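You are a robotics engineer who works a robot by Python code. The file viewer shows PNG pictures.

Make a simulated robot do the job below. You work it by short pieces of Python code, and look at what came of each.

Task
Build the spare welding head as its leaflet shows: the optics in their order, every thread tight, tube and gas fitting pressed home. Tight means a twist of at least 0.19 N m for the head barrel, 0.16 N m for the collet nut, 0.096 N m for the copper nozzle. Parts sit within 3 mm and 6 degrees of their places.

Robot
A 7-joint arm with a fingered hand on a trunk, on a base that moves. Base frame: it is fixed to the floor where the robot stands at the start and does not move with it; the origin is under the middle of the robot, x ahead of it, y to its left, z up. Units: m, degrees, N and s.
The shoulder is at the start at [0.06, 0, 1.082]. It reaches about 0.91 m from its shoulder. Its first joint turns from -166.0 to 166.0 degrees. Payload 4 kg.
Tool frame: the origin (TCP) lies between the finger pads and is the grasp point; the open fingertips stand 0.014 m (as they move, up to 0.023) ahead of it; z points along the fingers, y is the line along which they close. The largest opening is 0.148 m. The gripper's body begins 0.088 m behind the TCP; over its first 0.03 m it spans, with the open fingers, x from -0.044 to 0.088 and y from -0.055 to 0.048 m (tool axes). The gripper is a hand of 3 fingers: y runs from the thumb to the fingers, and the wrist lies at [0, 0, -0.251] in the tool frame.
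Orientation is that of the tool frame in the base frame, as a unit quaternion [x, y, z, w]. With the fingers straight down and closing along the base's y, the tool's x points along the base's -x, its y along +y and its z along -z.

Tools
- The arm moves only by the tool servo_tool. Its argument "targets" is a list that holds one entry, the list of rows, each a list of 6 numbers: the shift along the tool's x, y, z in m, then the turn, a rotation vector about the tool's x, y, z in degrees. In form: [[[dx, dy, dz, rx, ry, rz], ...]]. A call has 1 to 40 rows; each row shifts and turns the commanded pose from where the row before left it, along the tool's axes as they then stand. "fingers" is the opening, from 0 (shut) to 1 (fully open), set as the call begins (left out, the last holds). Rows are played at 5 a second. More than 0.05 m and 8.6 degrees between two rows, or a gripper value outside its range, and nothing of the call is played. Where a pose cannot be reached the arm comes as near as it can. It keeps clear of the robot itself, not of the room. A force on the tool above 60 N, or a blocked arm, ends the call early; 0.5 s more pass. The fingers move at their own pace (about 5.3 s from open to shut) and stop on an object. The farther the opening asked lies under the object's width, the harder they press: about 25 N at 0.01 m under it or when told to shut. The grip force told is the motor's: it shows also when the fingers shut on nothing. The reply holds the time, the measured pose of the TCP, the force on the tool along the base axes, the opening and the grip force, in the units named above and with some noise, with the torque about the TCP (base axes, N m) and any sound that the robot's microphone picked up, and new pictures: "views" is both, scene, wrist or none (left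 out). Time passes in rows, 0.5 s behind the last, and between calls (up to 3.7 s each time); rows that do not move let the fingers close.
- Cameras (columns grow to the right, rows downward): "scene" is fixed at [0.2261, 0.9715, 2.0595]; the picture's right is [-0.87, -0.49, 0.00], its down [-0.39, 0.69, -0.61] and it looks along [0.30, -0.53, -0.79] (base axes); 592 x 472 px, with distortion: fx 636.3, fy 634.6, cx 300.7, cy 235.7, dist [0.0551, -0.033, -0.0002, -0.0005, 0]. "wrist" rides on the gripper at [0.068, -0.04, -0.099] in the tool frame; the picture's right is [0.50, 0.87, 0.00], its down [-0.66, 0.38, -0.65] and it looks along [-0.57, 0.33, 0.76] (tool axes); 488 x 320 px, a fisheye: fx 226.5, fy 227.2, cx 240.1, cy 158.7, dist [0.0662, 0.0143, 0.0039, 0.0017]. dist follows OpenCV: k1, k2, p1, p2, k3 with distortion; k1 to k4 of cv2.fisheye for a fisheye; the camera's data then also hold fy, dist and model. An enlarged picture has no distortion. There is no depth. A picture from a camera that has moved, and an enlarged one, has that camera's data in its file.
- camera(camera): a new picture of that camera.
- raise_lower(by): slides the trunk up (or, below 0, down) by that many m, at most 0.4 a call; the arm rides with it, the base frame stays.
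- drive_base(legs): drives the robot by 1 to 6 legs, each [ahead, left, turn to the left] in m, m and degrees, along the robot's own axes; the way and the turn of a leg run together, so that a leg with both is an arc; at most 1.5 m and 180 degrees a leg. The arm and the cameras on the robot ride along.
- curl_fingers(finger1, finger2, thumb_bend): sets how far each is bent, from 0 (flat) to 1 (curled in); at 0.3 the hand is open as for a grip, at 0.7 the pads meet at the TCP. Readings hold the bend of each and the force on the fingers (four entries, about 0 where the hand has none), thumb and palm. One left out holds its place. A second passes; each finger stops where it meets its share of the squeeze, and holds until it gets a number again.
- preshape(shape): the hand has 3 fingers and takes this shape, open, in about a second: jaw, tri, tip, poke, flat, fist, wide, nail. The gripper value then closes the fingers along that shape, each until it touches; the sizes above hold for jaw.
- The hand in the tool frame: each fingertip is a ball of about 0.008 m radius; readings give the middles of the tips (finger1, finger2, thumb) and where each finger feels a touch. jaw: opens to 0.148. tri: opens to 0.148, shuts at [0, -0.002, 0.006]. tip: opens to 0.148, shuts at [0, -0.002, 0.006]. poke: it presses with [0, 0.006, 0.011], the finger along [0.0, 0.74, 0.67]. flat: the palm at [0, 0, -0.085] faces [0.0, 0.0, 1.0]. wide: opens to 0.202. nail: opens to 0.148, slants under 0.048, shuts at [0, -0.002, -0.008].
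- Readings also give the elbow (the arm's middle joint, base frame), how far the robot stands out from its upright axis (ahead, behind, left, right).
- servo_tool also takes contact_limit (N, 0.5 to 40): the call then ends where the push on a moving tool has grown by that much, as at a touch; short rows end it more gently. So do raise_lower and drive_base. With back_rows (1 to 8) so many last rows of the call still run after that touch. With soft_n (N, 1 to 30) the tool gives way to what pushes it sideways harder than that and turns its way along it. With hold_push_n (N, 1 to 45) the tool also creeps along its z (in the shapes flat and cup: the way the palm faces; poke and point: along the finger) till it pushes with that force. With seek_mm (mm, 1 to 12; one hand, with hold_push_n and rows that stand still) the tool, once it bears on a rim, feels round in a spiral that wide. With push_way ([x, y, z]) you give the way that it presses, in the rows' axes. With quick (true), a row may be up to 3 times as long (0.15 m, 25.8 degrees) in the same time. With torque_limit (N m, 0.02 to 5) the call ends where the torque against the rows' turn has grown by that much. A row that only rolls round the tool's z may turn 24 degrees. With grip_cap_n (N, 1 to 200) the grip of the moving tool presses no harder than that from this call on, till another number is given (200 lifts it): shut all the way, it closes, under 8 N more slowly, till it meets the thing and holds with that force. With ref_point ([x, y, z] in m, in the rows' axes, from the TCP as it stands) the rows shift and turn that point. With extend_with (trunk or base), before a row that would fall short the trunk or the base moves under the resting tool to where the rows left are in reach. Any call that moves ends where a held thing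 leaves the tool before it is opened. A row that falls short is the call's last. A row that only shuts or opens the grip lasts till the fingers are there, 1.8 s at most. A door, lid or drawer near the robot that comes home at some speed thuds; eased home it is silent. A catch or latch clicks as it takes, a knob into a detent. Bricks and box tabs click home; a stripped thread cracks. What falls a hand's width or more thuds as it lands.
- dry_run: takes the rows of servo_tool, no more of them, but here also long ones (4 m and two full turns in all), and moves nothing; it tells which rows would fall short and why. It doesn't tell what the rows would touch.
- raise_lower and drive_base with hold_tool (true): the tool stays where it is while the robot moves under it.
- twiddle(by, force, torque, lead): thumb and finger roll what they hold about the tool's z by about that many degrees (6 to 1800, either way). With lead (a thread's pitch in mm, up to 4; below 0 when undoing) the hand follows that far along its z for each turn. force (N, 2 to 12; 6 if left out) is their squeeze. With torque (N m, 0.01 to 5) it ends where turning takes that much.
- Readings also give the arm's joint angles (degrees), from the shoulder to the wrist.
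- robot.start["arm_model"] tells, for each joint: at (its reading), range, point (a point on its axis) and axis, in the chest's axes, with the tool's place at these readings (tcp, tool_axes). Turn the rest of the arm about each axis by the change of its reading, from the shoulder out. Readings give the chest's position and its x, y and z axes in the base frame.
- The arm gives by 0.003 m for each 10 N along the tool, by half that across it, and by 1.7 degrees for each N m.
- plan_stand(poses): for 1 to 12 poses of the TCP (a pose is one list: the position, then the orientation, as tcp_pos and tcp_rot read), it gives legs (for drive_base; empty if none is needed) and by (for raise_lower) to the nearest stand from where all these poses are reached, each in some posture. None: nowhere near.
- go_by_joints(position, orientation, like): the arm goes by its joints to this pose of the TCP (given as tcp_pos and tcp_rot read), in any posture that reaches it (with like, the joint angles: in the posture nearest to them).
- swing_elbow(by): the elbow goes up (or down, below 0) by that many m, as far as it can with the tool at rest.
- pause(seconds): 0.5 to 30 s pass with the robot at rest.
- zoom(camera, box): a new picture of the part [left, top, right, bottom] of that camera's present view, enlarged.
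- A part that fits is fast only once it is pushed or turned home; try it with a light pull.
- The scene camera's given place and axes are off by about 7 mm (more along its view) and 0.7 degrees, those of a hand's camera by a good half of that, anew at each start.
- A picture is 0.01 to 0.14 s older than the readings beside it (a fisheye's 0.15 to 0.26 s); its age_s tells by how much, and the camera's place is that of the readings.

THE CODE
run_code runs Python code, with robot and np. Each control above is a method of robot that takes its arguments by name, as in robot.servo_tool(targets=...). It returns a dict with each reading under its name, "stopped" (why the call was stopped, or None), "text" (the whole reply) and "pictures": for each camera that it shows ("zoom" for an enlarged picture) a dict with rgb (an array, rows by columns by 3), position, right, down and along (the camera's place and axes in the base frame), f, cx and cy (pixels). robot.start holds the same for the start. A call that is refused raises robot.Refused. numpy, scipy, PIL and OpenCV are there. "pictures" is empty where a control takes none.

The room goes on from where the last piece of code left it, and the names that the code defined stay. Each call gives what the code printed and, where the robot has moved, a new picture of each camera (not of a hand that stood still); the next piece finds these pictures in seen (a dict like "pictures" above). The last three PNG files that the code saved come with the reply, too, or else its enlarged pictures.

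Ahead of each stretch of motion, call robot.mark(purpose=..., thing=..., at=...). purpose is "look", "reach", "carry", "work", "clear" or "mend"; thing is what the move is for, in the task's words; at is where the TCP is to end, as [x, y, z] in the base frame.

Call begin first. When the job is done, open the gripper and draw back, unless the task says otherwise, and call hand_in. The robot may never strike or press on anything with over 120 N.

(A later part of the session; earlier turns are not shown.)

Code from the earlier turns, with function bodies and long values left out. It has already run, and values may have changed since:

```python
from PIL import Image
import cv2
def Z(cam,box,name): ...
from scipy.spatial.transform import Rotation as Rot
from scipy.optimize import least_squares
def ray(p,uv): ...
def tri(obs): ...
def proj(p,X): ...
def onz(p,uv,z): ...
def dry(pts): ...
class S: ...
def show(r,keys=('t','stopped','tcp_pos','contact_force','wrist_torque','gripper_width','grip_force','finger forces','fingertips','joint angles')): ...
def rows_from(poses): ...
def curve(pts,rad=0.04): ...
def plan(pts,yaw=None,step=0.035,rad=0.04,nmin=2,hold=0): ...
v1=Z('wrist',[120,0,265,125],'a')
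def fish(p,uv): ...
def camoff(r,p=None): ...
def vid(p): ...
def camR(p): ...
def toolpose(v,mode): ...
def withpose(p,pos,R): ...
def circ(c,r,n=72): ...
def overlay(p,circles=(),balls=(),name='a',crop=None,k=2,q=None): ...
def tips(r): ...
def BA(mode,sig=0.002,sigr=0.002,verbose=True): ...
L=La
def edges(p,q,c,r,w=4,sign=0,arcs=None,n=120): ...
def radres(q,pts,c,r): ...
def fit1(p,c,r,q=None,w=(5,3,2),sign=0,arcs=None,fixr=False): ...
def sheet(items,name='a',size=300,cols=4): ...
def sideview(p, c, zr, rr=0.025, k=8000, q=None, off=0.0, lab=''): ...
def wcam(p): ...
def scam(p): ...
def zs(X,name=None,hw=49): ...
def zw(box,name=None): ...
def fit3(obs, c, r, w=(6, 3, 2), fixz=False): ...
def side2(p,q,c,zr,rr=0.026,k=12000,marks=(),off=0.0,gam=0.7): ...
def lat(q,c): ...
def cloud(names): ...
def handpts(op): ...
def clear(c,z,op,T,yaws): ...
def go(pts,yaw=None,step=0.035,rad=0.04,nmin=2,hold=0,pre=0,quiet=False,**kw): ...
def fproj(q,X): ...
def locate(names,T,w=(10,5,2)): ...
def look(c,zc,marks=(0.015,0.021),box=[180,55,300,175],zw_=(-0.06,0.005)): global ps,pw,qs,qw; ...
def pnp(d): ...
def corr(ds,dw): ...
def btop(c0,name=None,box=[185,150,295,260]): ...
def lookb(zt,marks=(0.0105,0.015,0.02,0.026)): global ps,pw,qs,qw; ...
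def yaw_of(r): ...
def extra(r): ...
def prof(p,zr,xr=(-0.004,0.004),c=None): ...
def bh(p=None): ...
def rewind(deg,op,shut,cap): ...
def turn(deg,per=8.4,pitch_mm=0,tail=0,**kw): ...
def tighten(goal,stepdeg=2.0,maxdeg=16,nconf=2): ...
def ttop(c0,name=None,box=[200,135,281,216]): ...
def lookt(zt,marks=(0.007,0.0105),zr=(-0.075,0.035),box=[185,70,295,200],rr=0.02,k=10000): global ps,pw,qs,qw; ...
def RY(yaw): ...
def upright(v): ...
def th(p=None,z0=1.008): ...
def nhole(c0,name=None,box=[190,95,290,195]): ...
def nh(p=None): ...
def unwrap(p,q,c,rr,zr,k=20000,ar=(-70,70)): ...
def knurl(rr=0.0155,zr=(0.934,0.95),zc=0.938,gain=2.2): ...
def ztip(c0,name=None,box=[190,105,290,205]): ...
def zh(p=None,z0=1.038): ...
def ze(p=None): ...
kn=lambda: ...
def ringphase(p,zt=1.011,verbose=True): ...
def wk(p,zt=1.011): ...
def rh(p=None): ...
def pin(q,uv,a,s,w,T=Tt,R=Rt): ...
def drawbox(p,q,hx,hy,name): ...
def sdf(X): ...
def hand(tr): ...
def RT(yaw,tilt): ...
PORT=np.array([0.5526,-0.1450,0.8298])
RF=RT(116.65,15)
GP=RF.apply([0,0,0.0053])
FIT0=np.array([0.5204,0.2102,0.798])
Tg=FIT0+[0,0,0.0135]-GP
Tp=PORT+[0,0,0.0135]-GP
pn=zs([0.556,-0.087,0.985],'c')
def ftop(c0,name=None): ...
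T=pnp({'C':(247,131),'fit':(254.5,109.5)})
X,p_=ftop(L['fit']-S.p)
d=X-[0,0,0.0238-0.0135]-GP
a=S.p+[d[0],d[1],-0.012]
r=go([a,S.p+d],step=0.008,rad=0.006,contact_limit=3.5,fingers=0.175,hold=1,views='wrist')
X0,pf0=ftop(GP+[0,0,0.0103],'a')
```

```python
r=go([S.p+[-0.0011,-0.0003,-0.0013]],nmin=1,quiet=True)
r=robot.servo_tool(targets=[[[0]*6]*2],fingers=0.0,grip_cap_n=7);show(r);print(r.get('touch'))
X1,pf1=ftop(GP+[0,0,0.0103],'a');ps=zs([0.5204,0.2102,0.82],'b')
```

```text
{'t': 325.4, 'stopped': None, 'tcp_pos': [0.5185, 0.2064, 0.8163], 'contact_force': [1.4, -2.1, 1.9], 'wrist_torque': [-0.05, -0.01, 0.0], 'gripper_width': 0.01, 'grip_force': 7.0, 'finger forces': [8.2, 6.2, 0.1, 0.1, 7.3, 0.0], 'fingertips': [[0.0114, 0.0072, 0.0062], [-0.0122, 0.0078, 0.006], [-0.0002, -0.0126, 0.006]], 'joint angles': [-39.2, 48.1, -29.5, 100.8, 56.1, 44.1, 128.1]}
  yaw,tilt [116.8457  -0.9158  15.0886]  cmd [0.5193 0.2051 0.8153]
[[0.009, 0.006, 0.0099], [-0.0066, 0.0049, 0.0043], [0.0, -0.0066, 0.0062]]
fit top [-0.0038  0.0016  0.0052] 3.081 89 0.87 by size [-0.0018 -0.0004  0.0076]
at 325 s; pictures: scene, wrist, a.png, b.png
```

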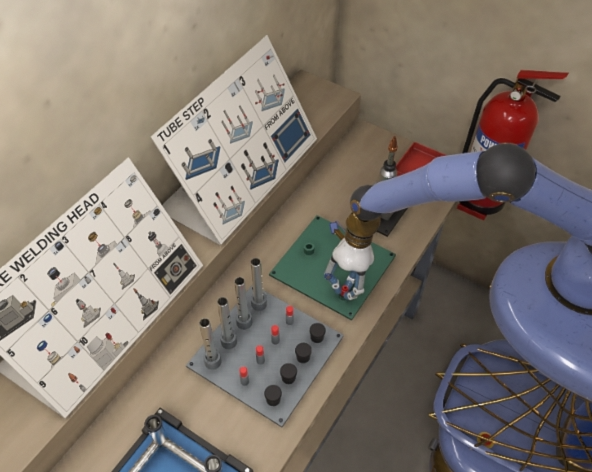

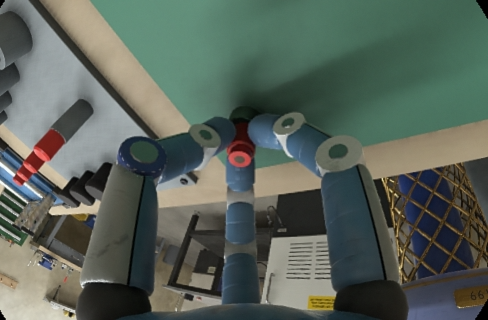

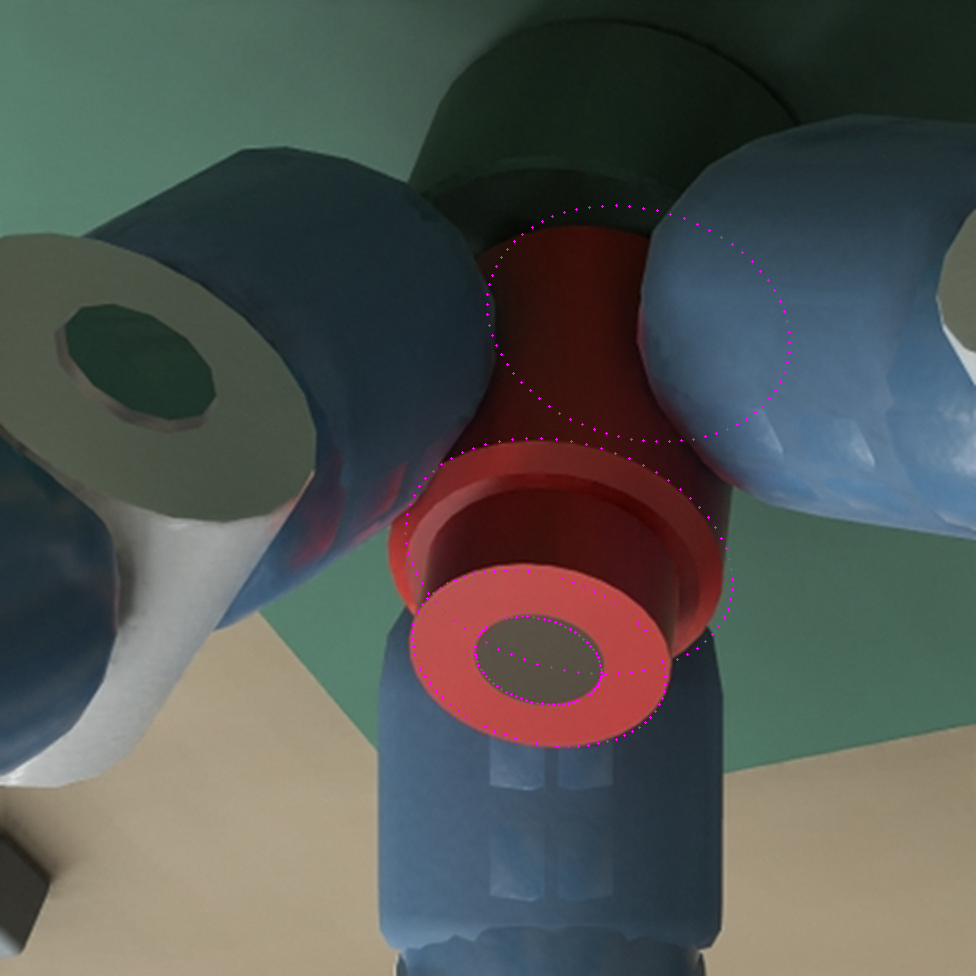

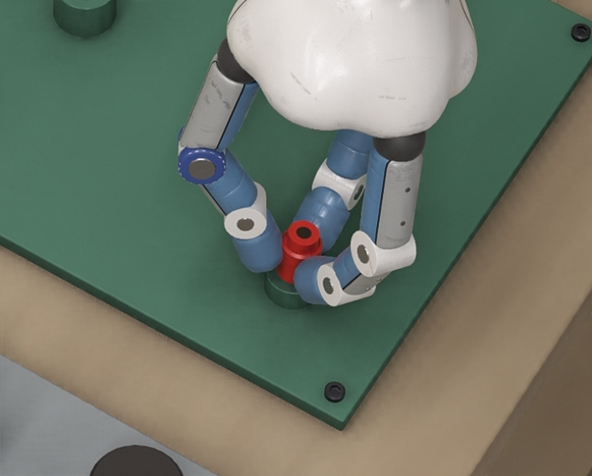

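```python
def inframe(q,X,t):
    R=Rot.from_rotvec([t[0],t[1],0]);return withpose(q,R.inv().apply(q['position']-X),R.inv()*camR(q))
FM=[(0,0.003,None),(0,0.006,None),(-0.0065,0.008,[(-40,40),(70,110),(250,290)]),(-0.0222,0.008,[(-25,25)])]
def fitpose(p,X,t,name=None,ws=(10,5,3,2),model=FM,q=None):
    q=q or wcam(p);x=np.r_[X,t]
    for i,w in enumerate(ws):
        qq=inframe(q,x[:3],x[3:]);E=[edges(p,qq,[0,0,s],rr,w,0,ar) for s,rr,ar in model]
        f=lambda x:np.concatenate([radres(inframe(q,x[:3],x[3:]),e,[0,0,m[0]],m[1]) for m,e in zip(model,E) if len(e)])
        s=least_squares(f,x,x_scale=[1e-3]*3+[0.02]*2,loss='cauchy',f_scale=0.7 if i else 2);x=s.x
    ax=Rot.from_rotvec([x[3],x[4],0]).apply([0,0,1]);print('top',x[:3],'axis',ax,'lean',round(np.degrees(np.arccos(ax[2])),1),[len(e) for e in E],round(float(np.median(np.abs(s.fun))),2))
    if name: overlay(p,[([0,0,s],rr) for s,rr,_ in model]+[([0,0,-0.0333],0.004)],[],name,q=inframe(q,x[:3],x[3:]))
    return x,ax
x0_,ax0=fitpose(pf0,X0,[0,0])
x1_,ax1=fitpose(pf1,X1,[0.1,-0.06])
robot.mark(purpose='carry',thing='gas fitting',at=list(map(float,Tp)))
r=go([S.p+[0,0,0.03]],step=0.008,hold=1,views='wrist')
X2,pf2=ftop(x1_[:3]);x2_,ax2=fitpose(pf2,X2,x1_[3:],'a');ps=zs([0.5204,0.2102,0.84],'b')
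```

```text
top [-0.0007  0.0008  0.0046] axis [ 0.0067 -0.0095  0.9999] lean 0.7 [119, 120, 23, 17] 0.32
top [-0.0011 -0.0011  0.0083] axis [-0.0155 -0.1116  0.9936] lean 6.5 [113, 120, 21, 13] 0.3
{'t': 327.0, 'stopped': None, 'tcp_pos': [0.5175, 0.2074, 0.8452], 'contact_force': [0.3, 0.1, 0.1], 'wrist_torque': [0.03, 0.01, 0.0], 'gripper_width': 0.0099, 'grip_force': 6.4, 'finger forces': [6.3, 6.9, 0.0, 0.0, 6.9, 0.0], 'fingertips': [[0.0114, 0.0072, 0.0062], [-0.0122, 0.0078, 0.006], [-0.0002, -0.0126, 0.006]], 'joint angles': [-40.8, 44.6, -31.5, 101.2, 53.3, 46.5, 130.9]}
  yaw,tilt [116.8457  -0.9158  15.0886]  cmd [0.5193 0.2051 0.8453]
fit top [-0.0012 -0.001   0.0083] 2.976 87 0.77 by size [-0.0015 -0.0007  0.0079]
top [-0.0012 -0.001   0.0081] axis [ 0.0013 -0.1094  0.994 ] lean 6.3 [118, 120, 22, 13] 0.3
at 327 s; pictures: scene, wrist, a.png, b.png
```

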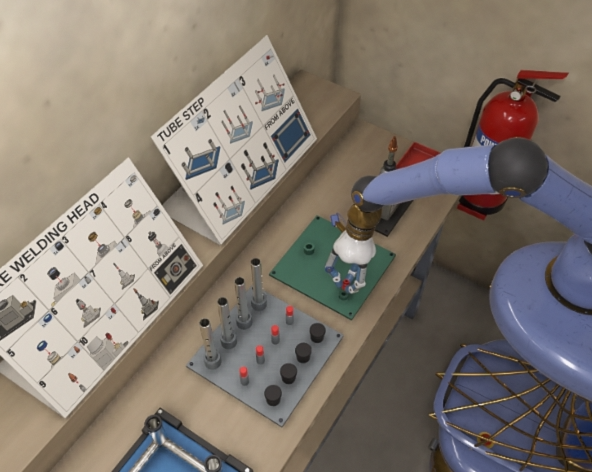

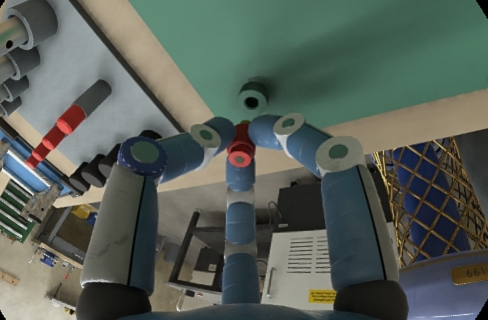

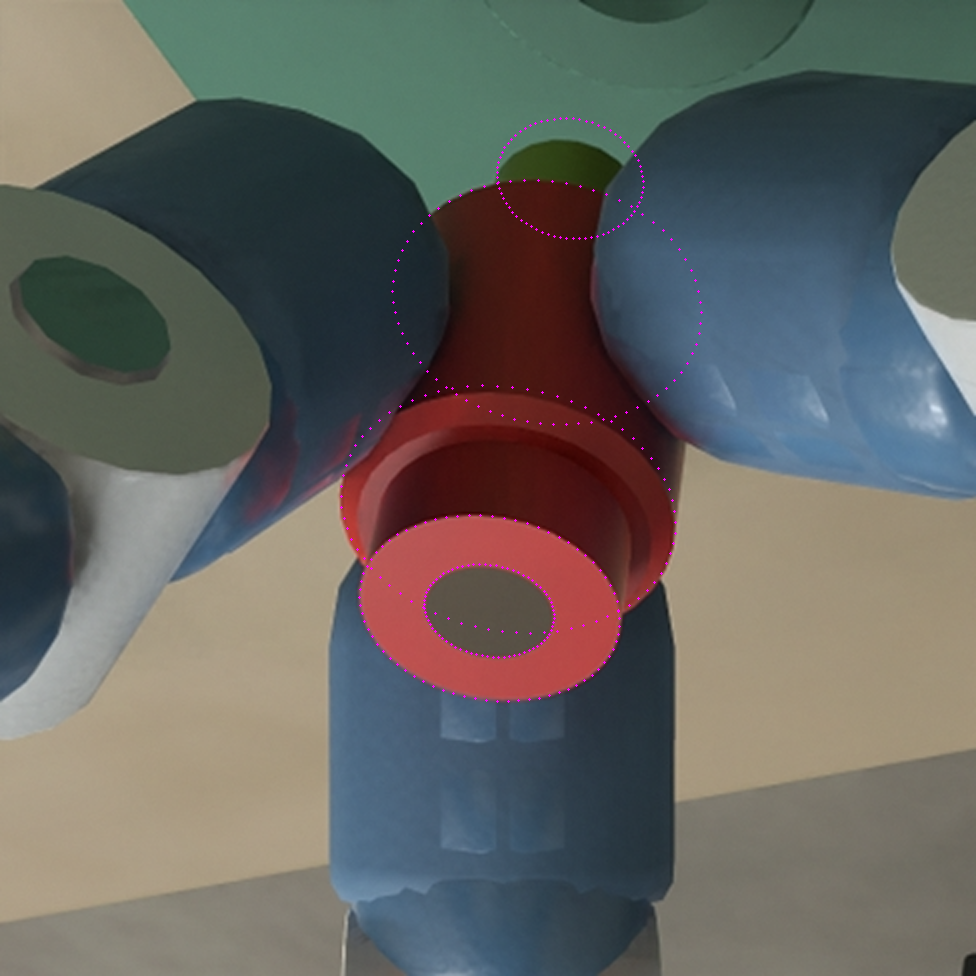

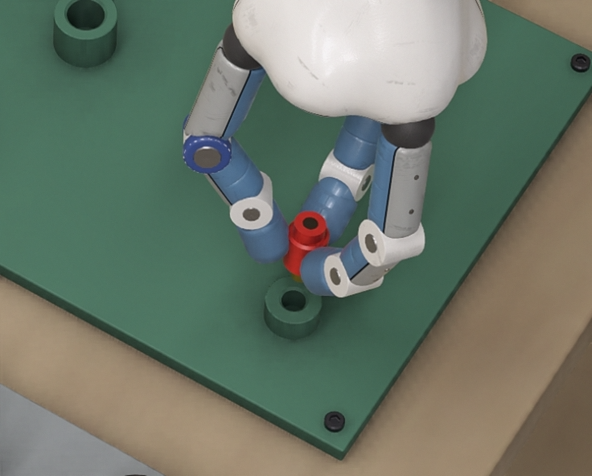

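```python
RF2=RT(116.65,13);dR=RF2*RF.inv();tip=dR.apply(x2_[:3]-0.031*ax2);print('stem tip from TCP',tip)
Th=PORT-tip+[-0.0005,-0.0022,0.009];print(Th)
r=go([[0.522,0.17,0.98],[Th[0],-0.03,1.088],[Th[0],Th[1]-0.004,1.088],Th+[0,-0.002,0.04],Th],yaw=RF2,rad=0.035,hold=3,views='wrist')
X3,pf3=ftop(dR.apply(x2_[:3]));x3_,ax3=fitpose(pf3,X3,[0.075,0.0])
pw=zw([195,65,305,175],'a');ps=zs([0.556,-0.12,0.89],'b')
```

```text
stem tip from TCP [-0.0013  0.0016 -0.0227]
[ 0.5534 -0.1488  0.8615]
{'t': 333.1, 'stopped': None, 'tcp_pos': [0.5526, -0.1479, 0.8608], 'contact_force': [-0.1, 0.2, 0.0], 'wrist_torque': [0.03, 0.03, 0.01], 'gripper_width': 0.0102, 'grip_force': 7.0, 'finger forces': [6.8, 7.1, 0.1, 0.0, 7.4, 0.0], 'fingertips': [[0.0114, 0.0072, 0.0062], [-0.0135, 0.008, 0.0063], [-0.0002, -0.0126, 0.006]], 'joint angles': [-1.8, 51.9, -38.2, 86.6, 47.4, 64.3, 100.3]}
  yaw,tilt [116.9401  -0.8058  13.3887]  cmd [ 0.5534 -0.1488  0.8615]
  > mean force: [-0.17, -0.61, 0.4]
fit top [-0.0013 -0.0002  0.0082] 3.034 120 0.75 by size [-0.0003 -0.0011  0.0093]
top [-0.0011 -0.0004  0.0084] axis [ 0.0086 -0.0645  0.9979] lean 3.7 [120, 118, 22, 12] 0.29
at 333 s; pictures: scene, wrist, a.png, b.png
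```

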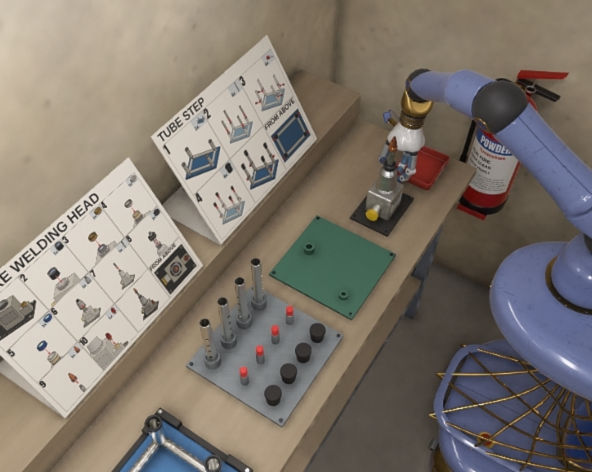

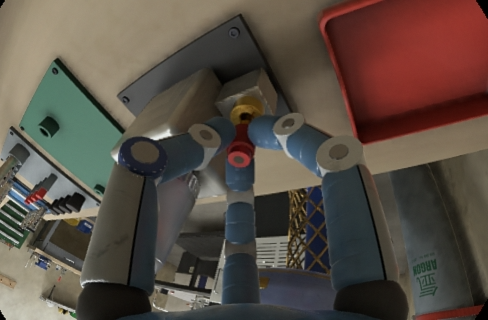

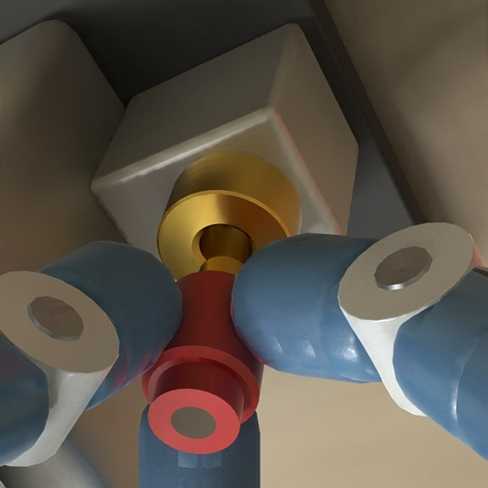

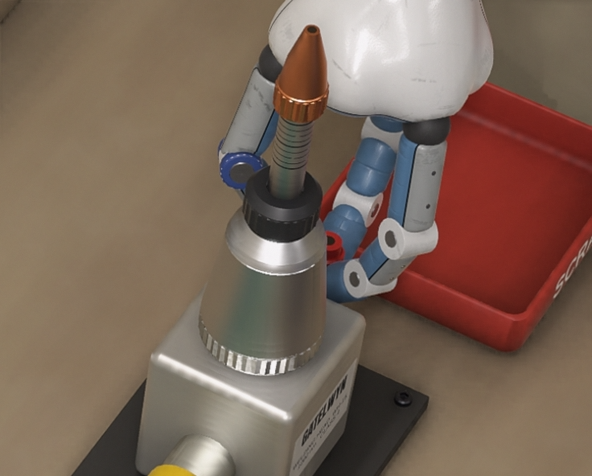

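```python
T=pnp({'P4':(234,32.5),'P3':(126,99.5),'A':(55,71),'B':(101,191.5)})
pz=zw([203,85,284,166]);qz=wcam(pz)
cp,rp,pts,e=fit1(pz,onz(wcam(pw),(222,246),0.8298-T[2]),0.005,q=qz,w=(5,3,2),arcs=[(-110,110)],sign=1);print('hole rim',cp,rp,e)
co,ro,pts,e=fit1(pz,cp,0.0107,q=qz,w=(4,2.5,2),arcs=[(-85,85)]);print('outer',co,ro,e)
c_,r_,pts,e=fit1(v1,L['port'],0.005,w=(3,2),sign=1);print('ref hole rim',c_,r_,e)
print('port by pnp',PORT-T)
qq=inframe(qz,x3_[:3],x3_[3:])
st,rs,pts,e=fit1(pz,[0,0,-0.0305],0.004,q=qq,w=(6,3,2),arcs=[(-50,50)],fixr=True);print('stem in part frame',st,e)
tip=x3_[:3]-0.031*ax3;print('tip',tip)
o,dv=ray(scam(ps),(330,240));Xw=T+x3_[:3];print('scene ray to top',o+dv*((Xw-o)@dv)-Xw)
overlay(pz,[(cp,rp),(co,ro),(tip,0.004),([tip[0],tip[1],cp[2]],0.004)],[],'a',q=qz)
Image.fromarray(cv2.resize(ps['rgb'][200:320,290:410],None,fx=6,fy=6,interpolation=cv2.INTER_CUBIC)).save('b.png')
```

```text
pnp [ 0.5458 -0.1585  0.8582] [-18.4  -1.8 -11.8  -0.   -8.2   1.8  63.4  -4.1]
hole rim [ 0.0006  0.0018 -0.0284] 0.004660375154054439 0.4757493808288968
outer [ 0.      0.0018 -0.0284] 0.010887110634630793 0.04881222131413644
ref hole rim [ 0.5526 -0.1451  0.8298] 0.005326510980691549 0.031912702001807514
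port by pnp [ 0.0068  0.0135 -0.0284]
stem in part frame [ 0.0004 -0.0004 -0.0305] 0.051209148258952425
tip [-0.0013  0.0016 -0.0226]
scene ray to top [ 0.0072  0.0059 -0.0036]
at 333 s; pictures: a.png, b.png
```

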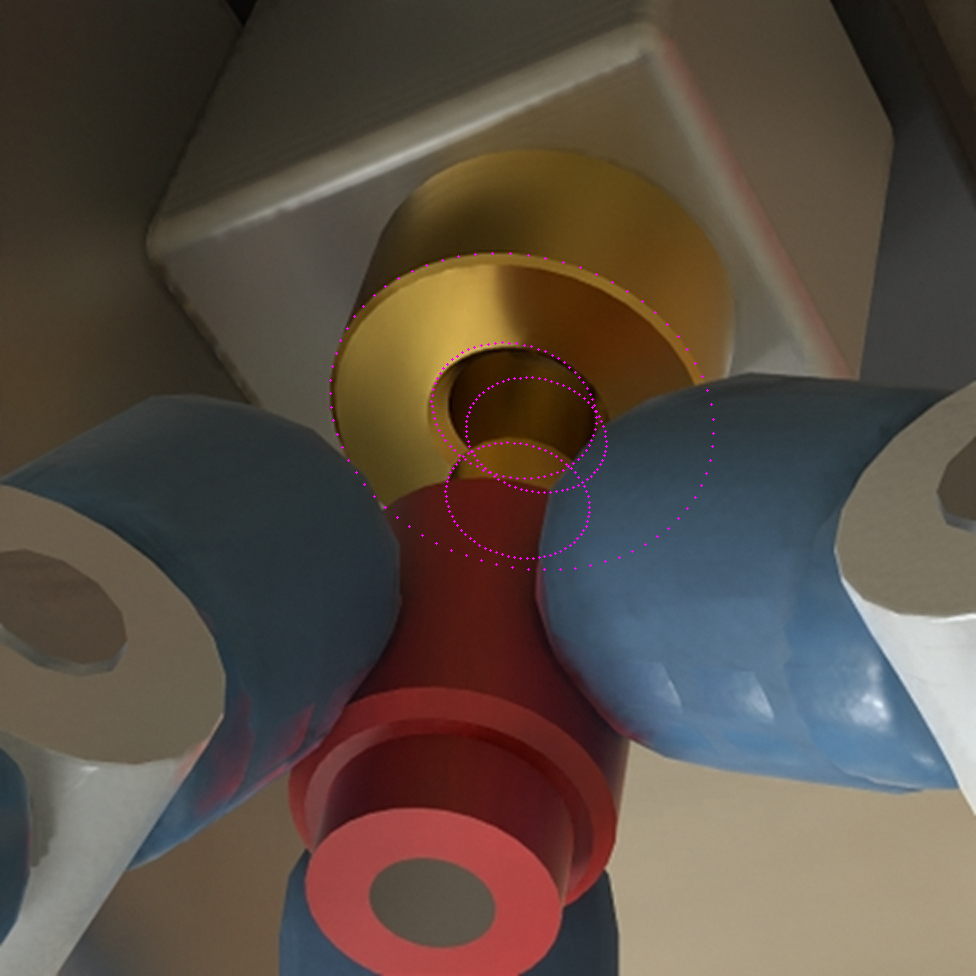

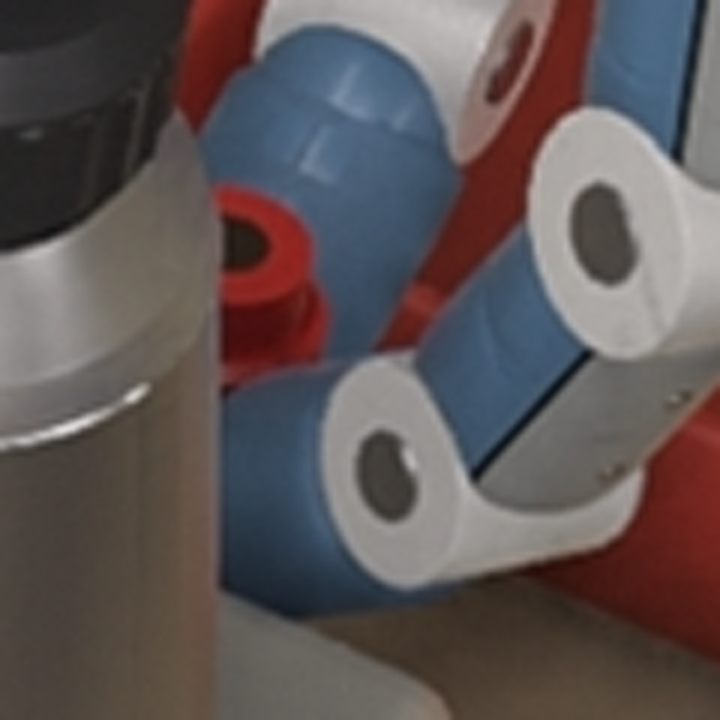

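```python
print(L)
print(S.p, S.R.as_quat())
r=robot.camera(camera='wrist')
print(r['text'])
from PIL import Image
Image.fromarray(r['pictures']['wrist']['rgb']).resize((1464,960),Image.BICUBIC).save('w.png')
```

```text
{'A': array([0.684 , 0.0301, 0.7904]), 'B': array([0.4722, 0.0429, 0.7889]), 'C': array([0.4845, 0.2455, 0.7888]), 'D': array([0.6964, 0.2325, 0.79  ]), 'P1': array([ 0.5056, -0.1505,  0.7893]), 'P2': array([ 0.5136, -0.0178,  0.7899]), 'neck': array([ 0.5556, -0.0873,  0.876 ]), 'lens': array([0.6585, 0.1918, 0.811 ]), 'blue': array([0.6448, 0.0844, 0.8023]), 'white': array([0.5913, 0.1184, 0.7995]), 'gold': array([0.522 , 0.1597, 0.8018]), 'nut': array([0.5842, 0.1821, 0.8039]), 'tube': array([0.6543, 0.1337, 0.8666]), 'noz': array([0.5848, 0.0669, 0.8287]), 'barrel': array([0.5208, 0.0972, 0.8692]), 'fit': array([0.5205, 0.2102, 0.8218]), 'P4': array([ 0.5988, -0.1563,  0.7887]), 'port': array([ 0.5524, -0.1451,  0.8298]), 'glass': array([0.6585, 0.1918, 0.807 ]), 'P3': array([ 0.6069, -0.0235,  0.7893])}
[ 0.5534 -0.1488  0.8615] [-0.8456  0.5217  0.0537  0.0996]
taken
at 333 s; pictures: w.png
```

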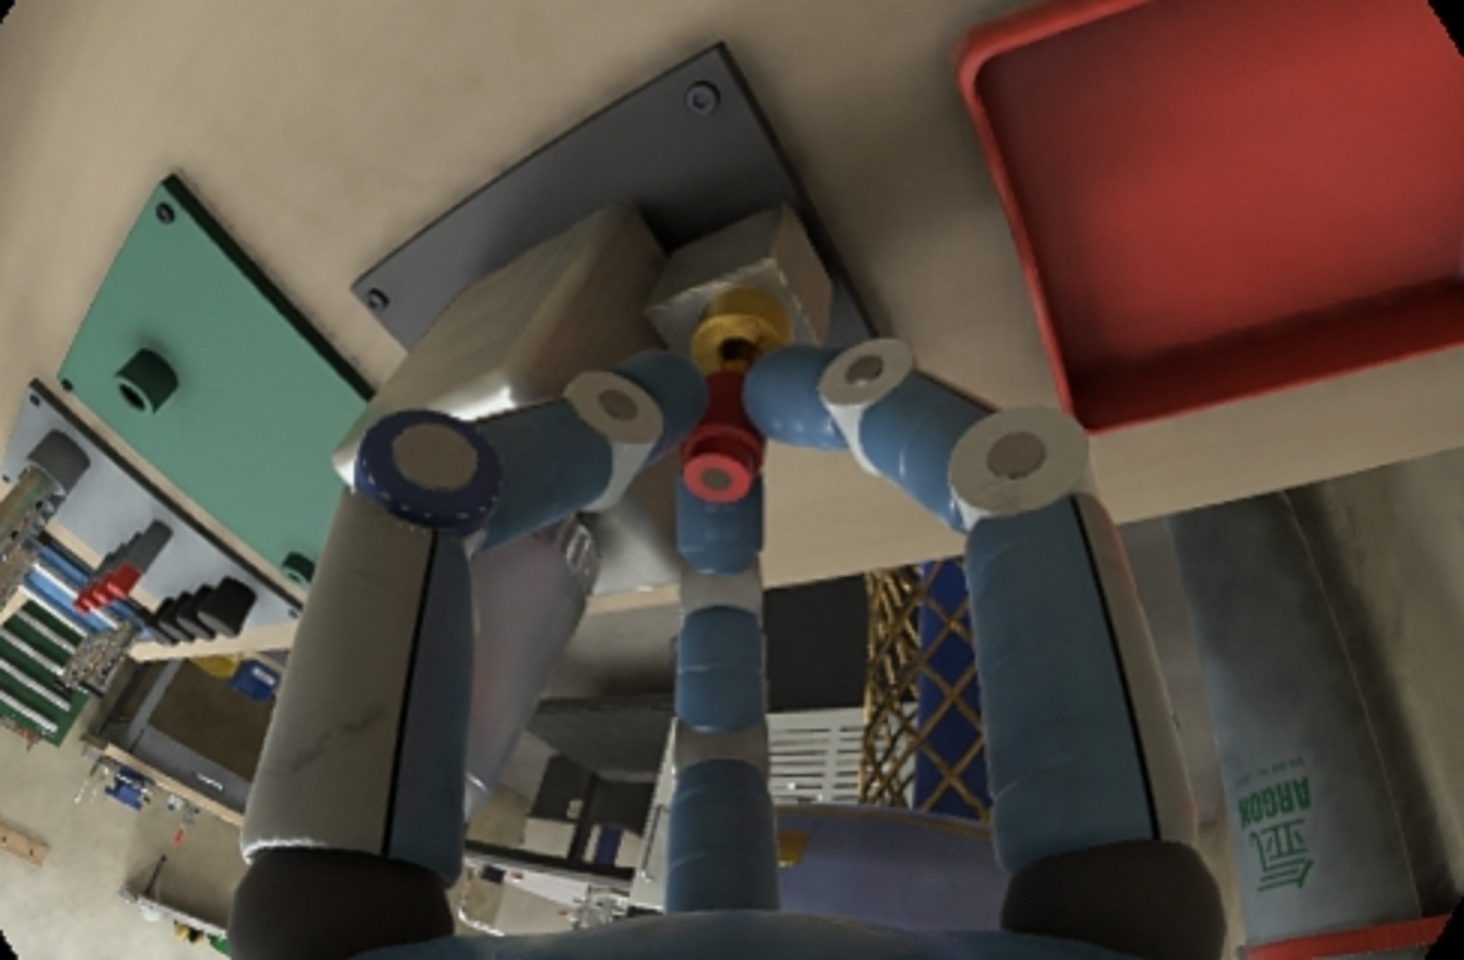

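```python
T=pnp({'P4':(234,32.5),'P3':(125,99.5),'A':(54.7,70.7),'D':(22,128)})
T=pnp({'P4':(234,32.5),'P3':(125,99.5),'A':(54.7,70.7),'C':(101,191.5)})
print('port rel',PORT-T)
p=zw([205,85,285,175],'a')
q=wcam(p)
overlay(p,[(PORT-T,0.011),(PORT-T,0.0053),(np.array([-0.0011,0.0014,-0.0226]),0.004)],[],'b',q=q,k=2)
ps=zs(PORT+[0,0,0.02],'c',hw=35)
```

```text
pnp [ 0.5533 -0.1483  0.8602] [-0.2 -1.1 -0.  -0.1  0.3  1.3  0.6  0.7]
pnp [ 0.5522 -0.1509  0.8638] [-2.9 -2.  -0.2 -1.7  1.2  0.2  7.5  7.8]
port rel [ 0.0004  0.0059 -0.034 ]
at 333 s; pictures: a.png, b.png, c.png
```

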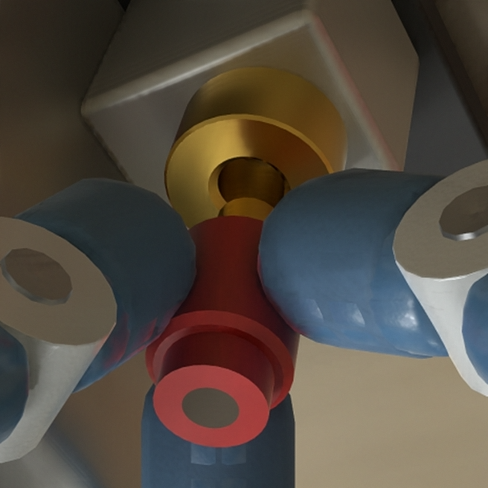

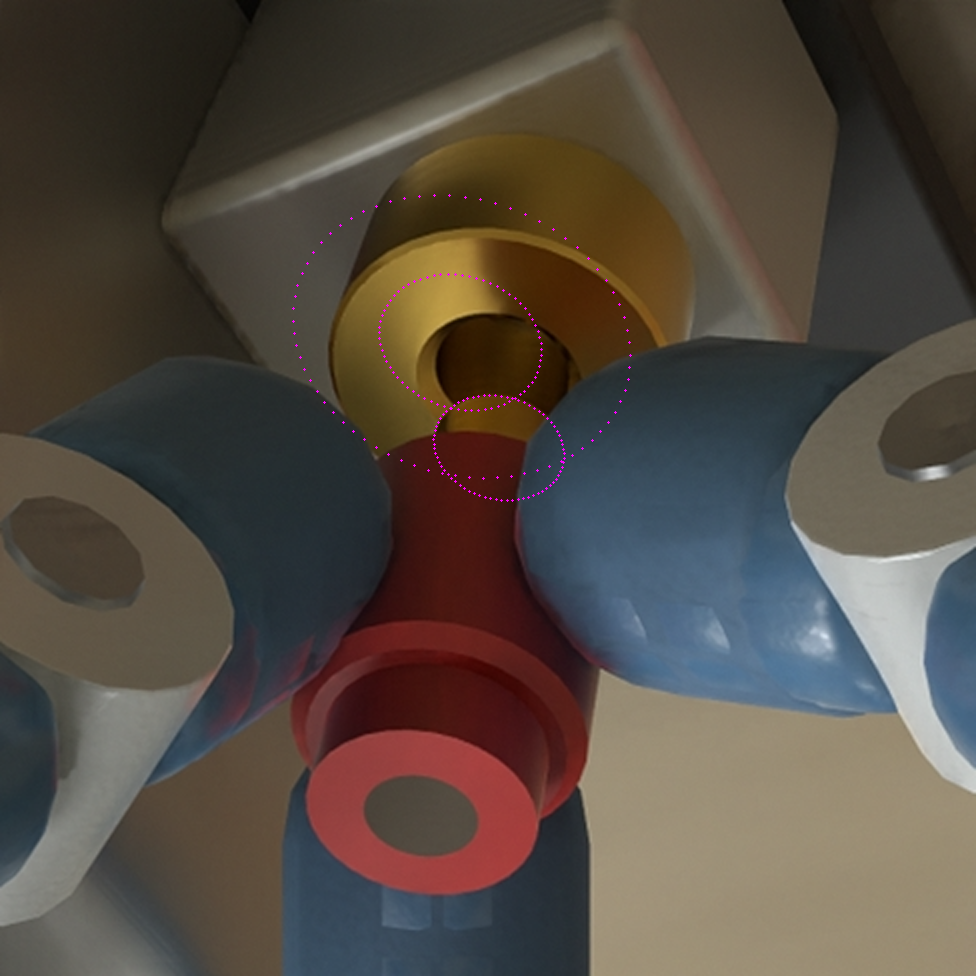

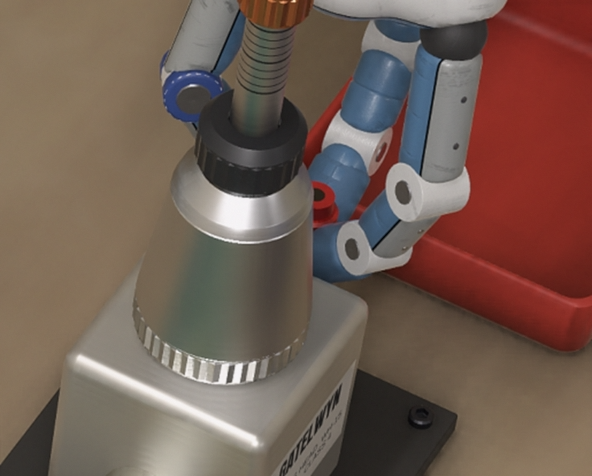

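```python
tg=S.p+[0.0004,0.0012,-0.0065]
robot.mark(purpose='carry',thing='gas fitting',at=[float(v) for v in tg])
r=go([tg],step=0.002,contact_limit=3,hold=2)
p=zw([205,85,285,175],'a');q=wcam(p)
T=pnp({'P4':(234,32.5),'P3':(125,99.5),'A':(54.7,70.7),'D':(22,128)}) if False else None
Image.fromarray(p['rgb']).resize((976,976),Image.BICUBIC).save('a.png')
ps=zs(PORT+[0,0,0.02],'c',hw=35)
```

```text
{'t': 334.7, 'stopped': None, 'tcp_pos': [0.5537, -0.1464, 0.8543], 'contact_force': [0.3, 0.3, 0.1], 'wrist_torque': [0.0, -0.01, -0.01], 'gripper_width': 0.0102, 'grip_force': 6.7, 'finger forces': [6.9, 7.1, 0.1, 0.1, 7.4, 0.0], 'fingertips': [[0.0114, 0.0072, 0.0062], [-0.0135, 0.008, 0.0063], [-0.0002, -0.0126, 0.006]], 'joint angles': [-1.7, 52.5, -37.8, 86.7, 47.7, 63.6, 100.0]}
  yaw,tilt [116.9401  -0.8058  13.3887]  cmd [ 0.5538 -0.1476  0.855 ]
  > mean force: [-0.29, 0.24, -0.34]
at 335 s; pictures: scene, wrist, a.png, c.png
```

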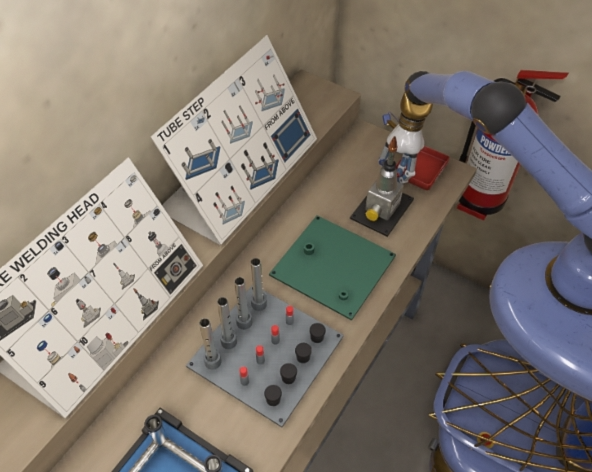

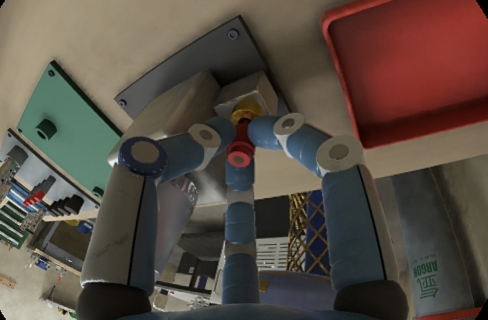

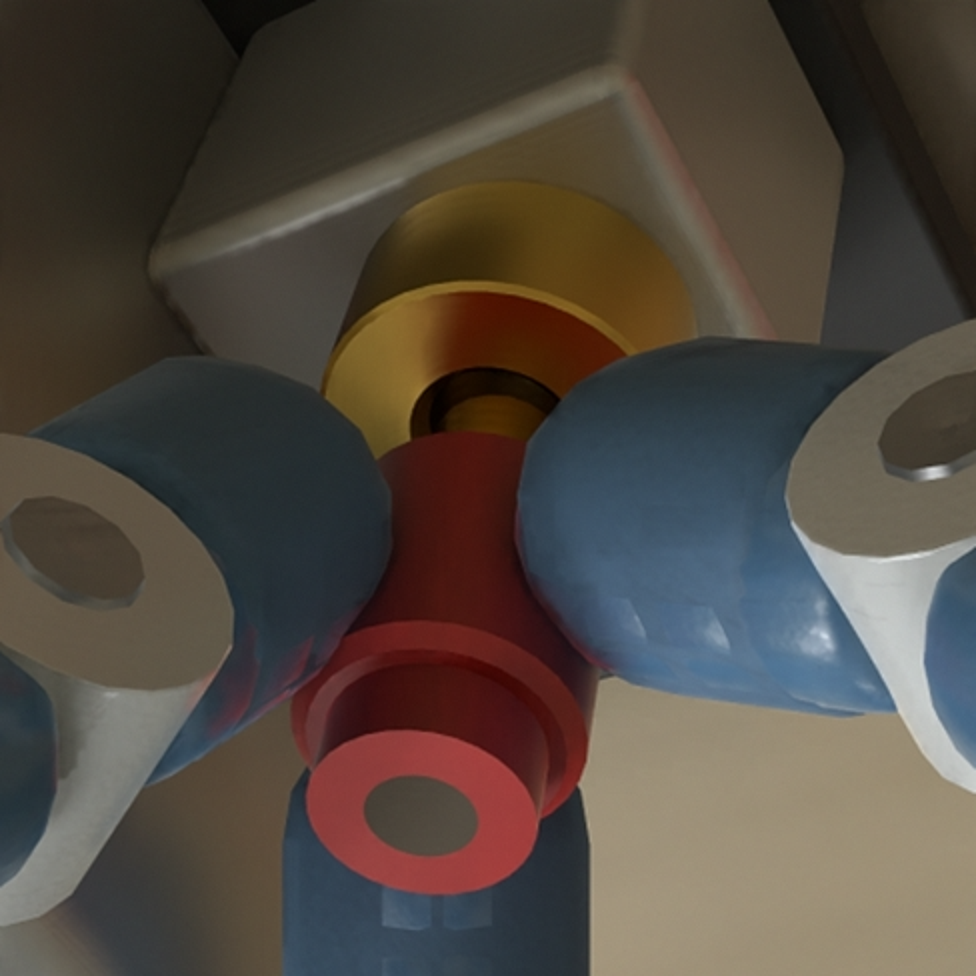

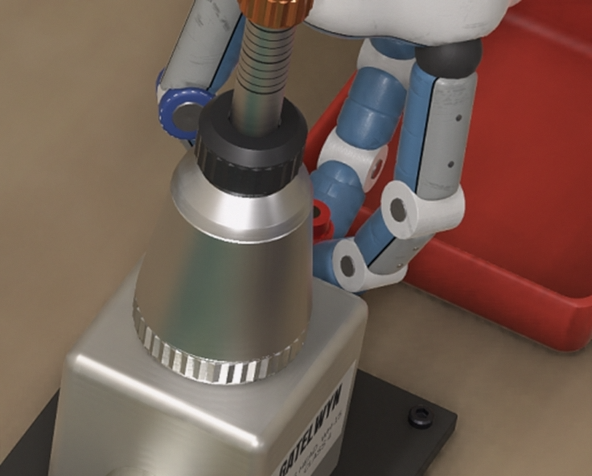

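```python
tg=S.p+[0.0,0.0003,-0.0105]
robot.mark(purpose='carry',thing='gas fitting',at=[float(v) for v in tg])
r=go([tg],step=0.0012,contact_limit=3,hold=2)
p=zw([205,85,285,175],'a');q=wcam(p)
Image.fromarray(p['rgb']).resize((976,976),Image.BICUBIC).save('a.png')
ps=zs(PORT+[0,0,0.02],'c',hw=35)
print(r['text'])
```

```text
{'t': 337.2, 'stopped': "stopped in row 10: the force on the tool changed by as much as was asked; the commanded pose now lies on the row's line, as far along as the tool got", 'tcp_pos': [0.5528, -0.1455, 0.8473], 'contact_force': [-0.7, -0.3, 0.7], 'wrist_torque': [0.04, 0.01, 0.0], 'gripper_width': 0.0102, 'grip_force': 7.6, 'finger forces': [8.3, 7.6, 0.0, 0.0, 7.7, 0.0], 'fingertips': [[0.0114, 0.0072, 0.0062], [-0.0121, 0.0068, 0.0067], [-0.0002, -0.0126, 0.006]], 'joint angles': [-1.5, 53.2, -37.3, 86.7, 48.1, 62.9, 99.7]}
  yaw,tilt [116.9324  -0.7464  13.2917]  cmd [ 0.5538 -0.1474  0.8477]
  > stopped in row 10: the force on the tool changed by as much as was asked; the commanded pose now lies on the row's line, as far along as the tool got
t: 337.2
tcp_pos: [0.5528, -0.1455, 0.8473]
tcp_rot: [0.846, -0.52, -0.055, -0.102]
contact_force: [-0.7, -0.3, 0.7]
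wrist_torque: [0.04, 0.01, 0.0]
gripper_width: 0.0102
grip_force: 7.6
shape: jaw
bend: [0.67, 0.67, 0.68]
finger forces: [8.3, 7.6, 0.0, 0.0, 7.7, 0.0]
fingertips: [[0.0114, 0.0072, 0.0062], [-0.0121, 0.0068, 0.0067], [-0.0002, -0.0126, 0.006]]
touch: [[0.0076, 0.006, 0.0079], [-0.0081, 0.0045, 0.005], [0.0, -0.0063, 0.006]]
joint angles: [-1.5, 53.2, -37.3, 86.7, 48.1, 62.9, 99.7]
elbow: [0.3463, -0.0144, 1.2641]
joints allow a turn about the tool's z of: [80.0, -340.0]
trunk travel left (down, up): [-0.519, 0.071]
robot x, y, heading: [-0.0004, 0.0014, 0.1]
stands out: [0.644, 0.285, 0.326, 0.264]
chest position: [0.0008, -0.0003, 1.0833]
chest axes: [[1.0, 0.0, -0.0001], [0.0, 1.0, -0.0001], [0.0001, 0.0001, 1.0]]
stopped in row 10: the force on the tool changed by as much as was asked; the commanded pose now lies on the row's line, as far along as the tool got
at 337 s; pictures: scene, wrist, a.png, c.png
```

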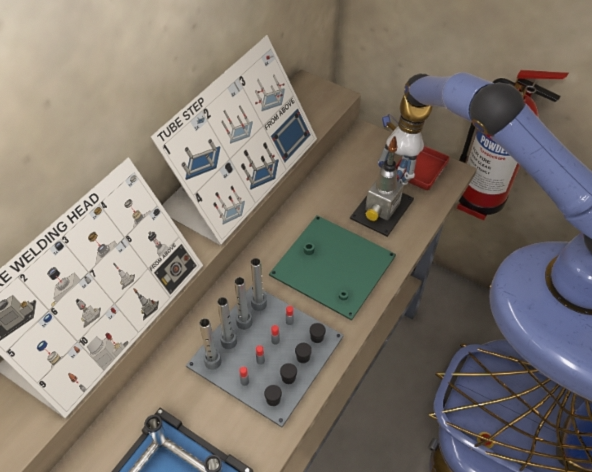

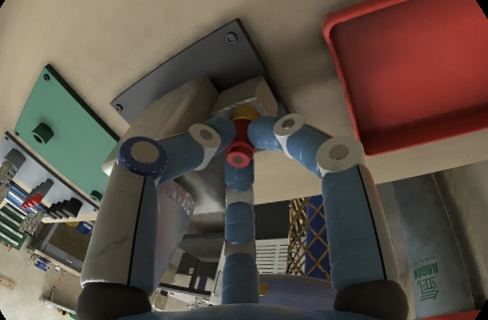

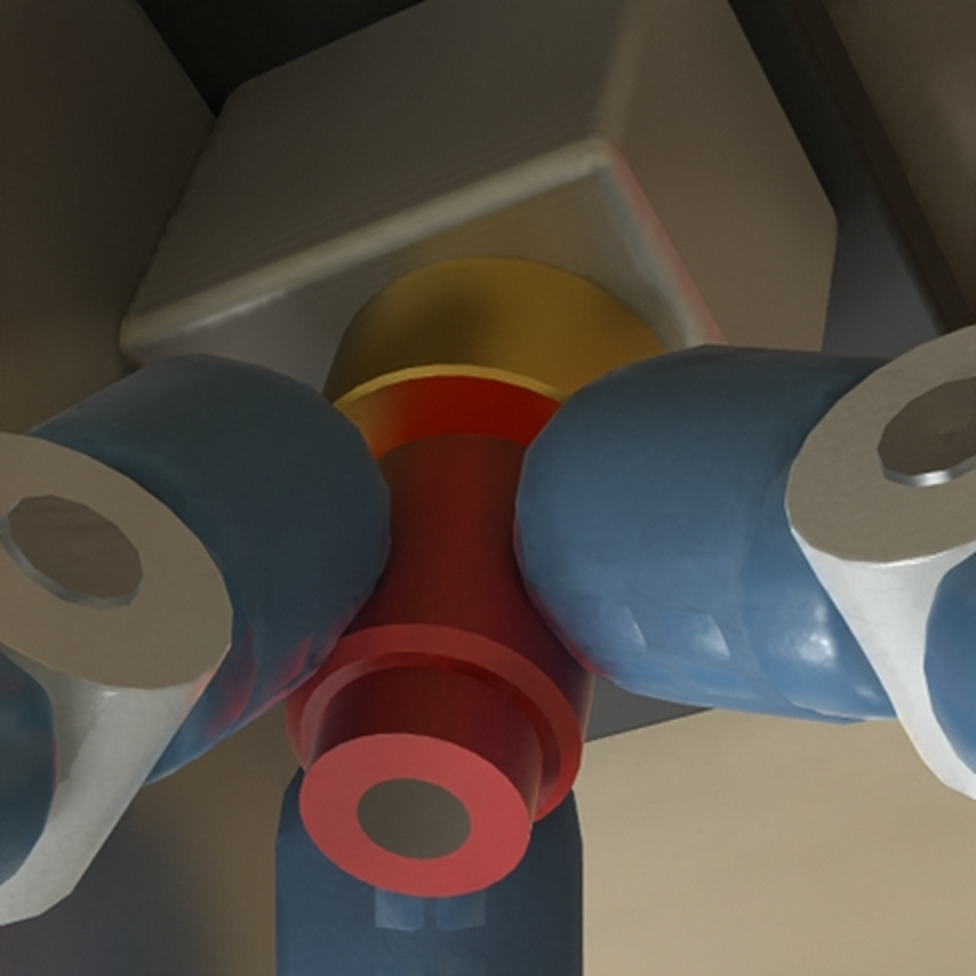

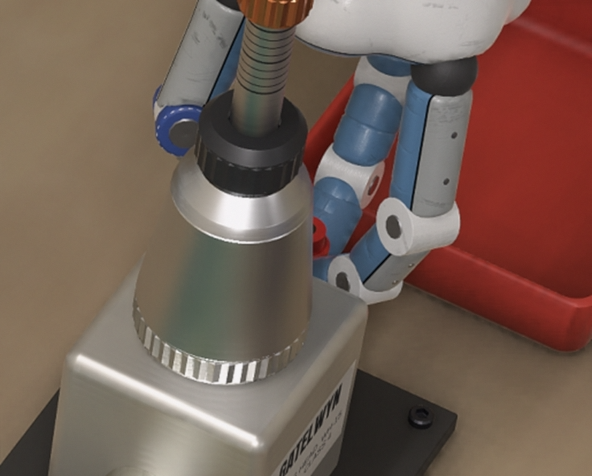

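```python
print(FM)
x4,ax4=fitpose(p,x3_[:3],x3_[3:],'a')
q=wcam(p);print(q['position'])
c0=np.array([-0.0007-0.0003,0.0025-0.0016,-0.0296+0.0135])
overlay(p,[(c0,0.011),(c0+[0,0,-0.010],0.011)],[],'b',q=q,k=2)
w=robot.camera(camera='wrist')['pictures']['wrist']
Image.fromarray(w['rgb']).resize((1464,960),Image.BICUBIC).save('w.png')
```

```text
[(0, 0.003, None), (0, 0.006, None), (-0.0065, 0.008, [(-40, 40), (70, 110), (250, 290)]), (-0.0222, 0.008, [(-25, 25)])]
top [-0.0009 -0.0001  0.0086] axis [ 0.005  -0.0507  0.9987] lean 2.9 [120, 119, 18, 12] 0.34
[ 0.0652 -0.0649  0.0884]
at 337 s; pictures: a.png, b.png, w.png
```

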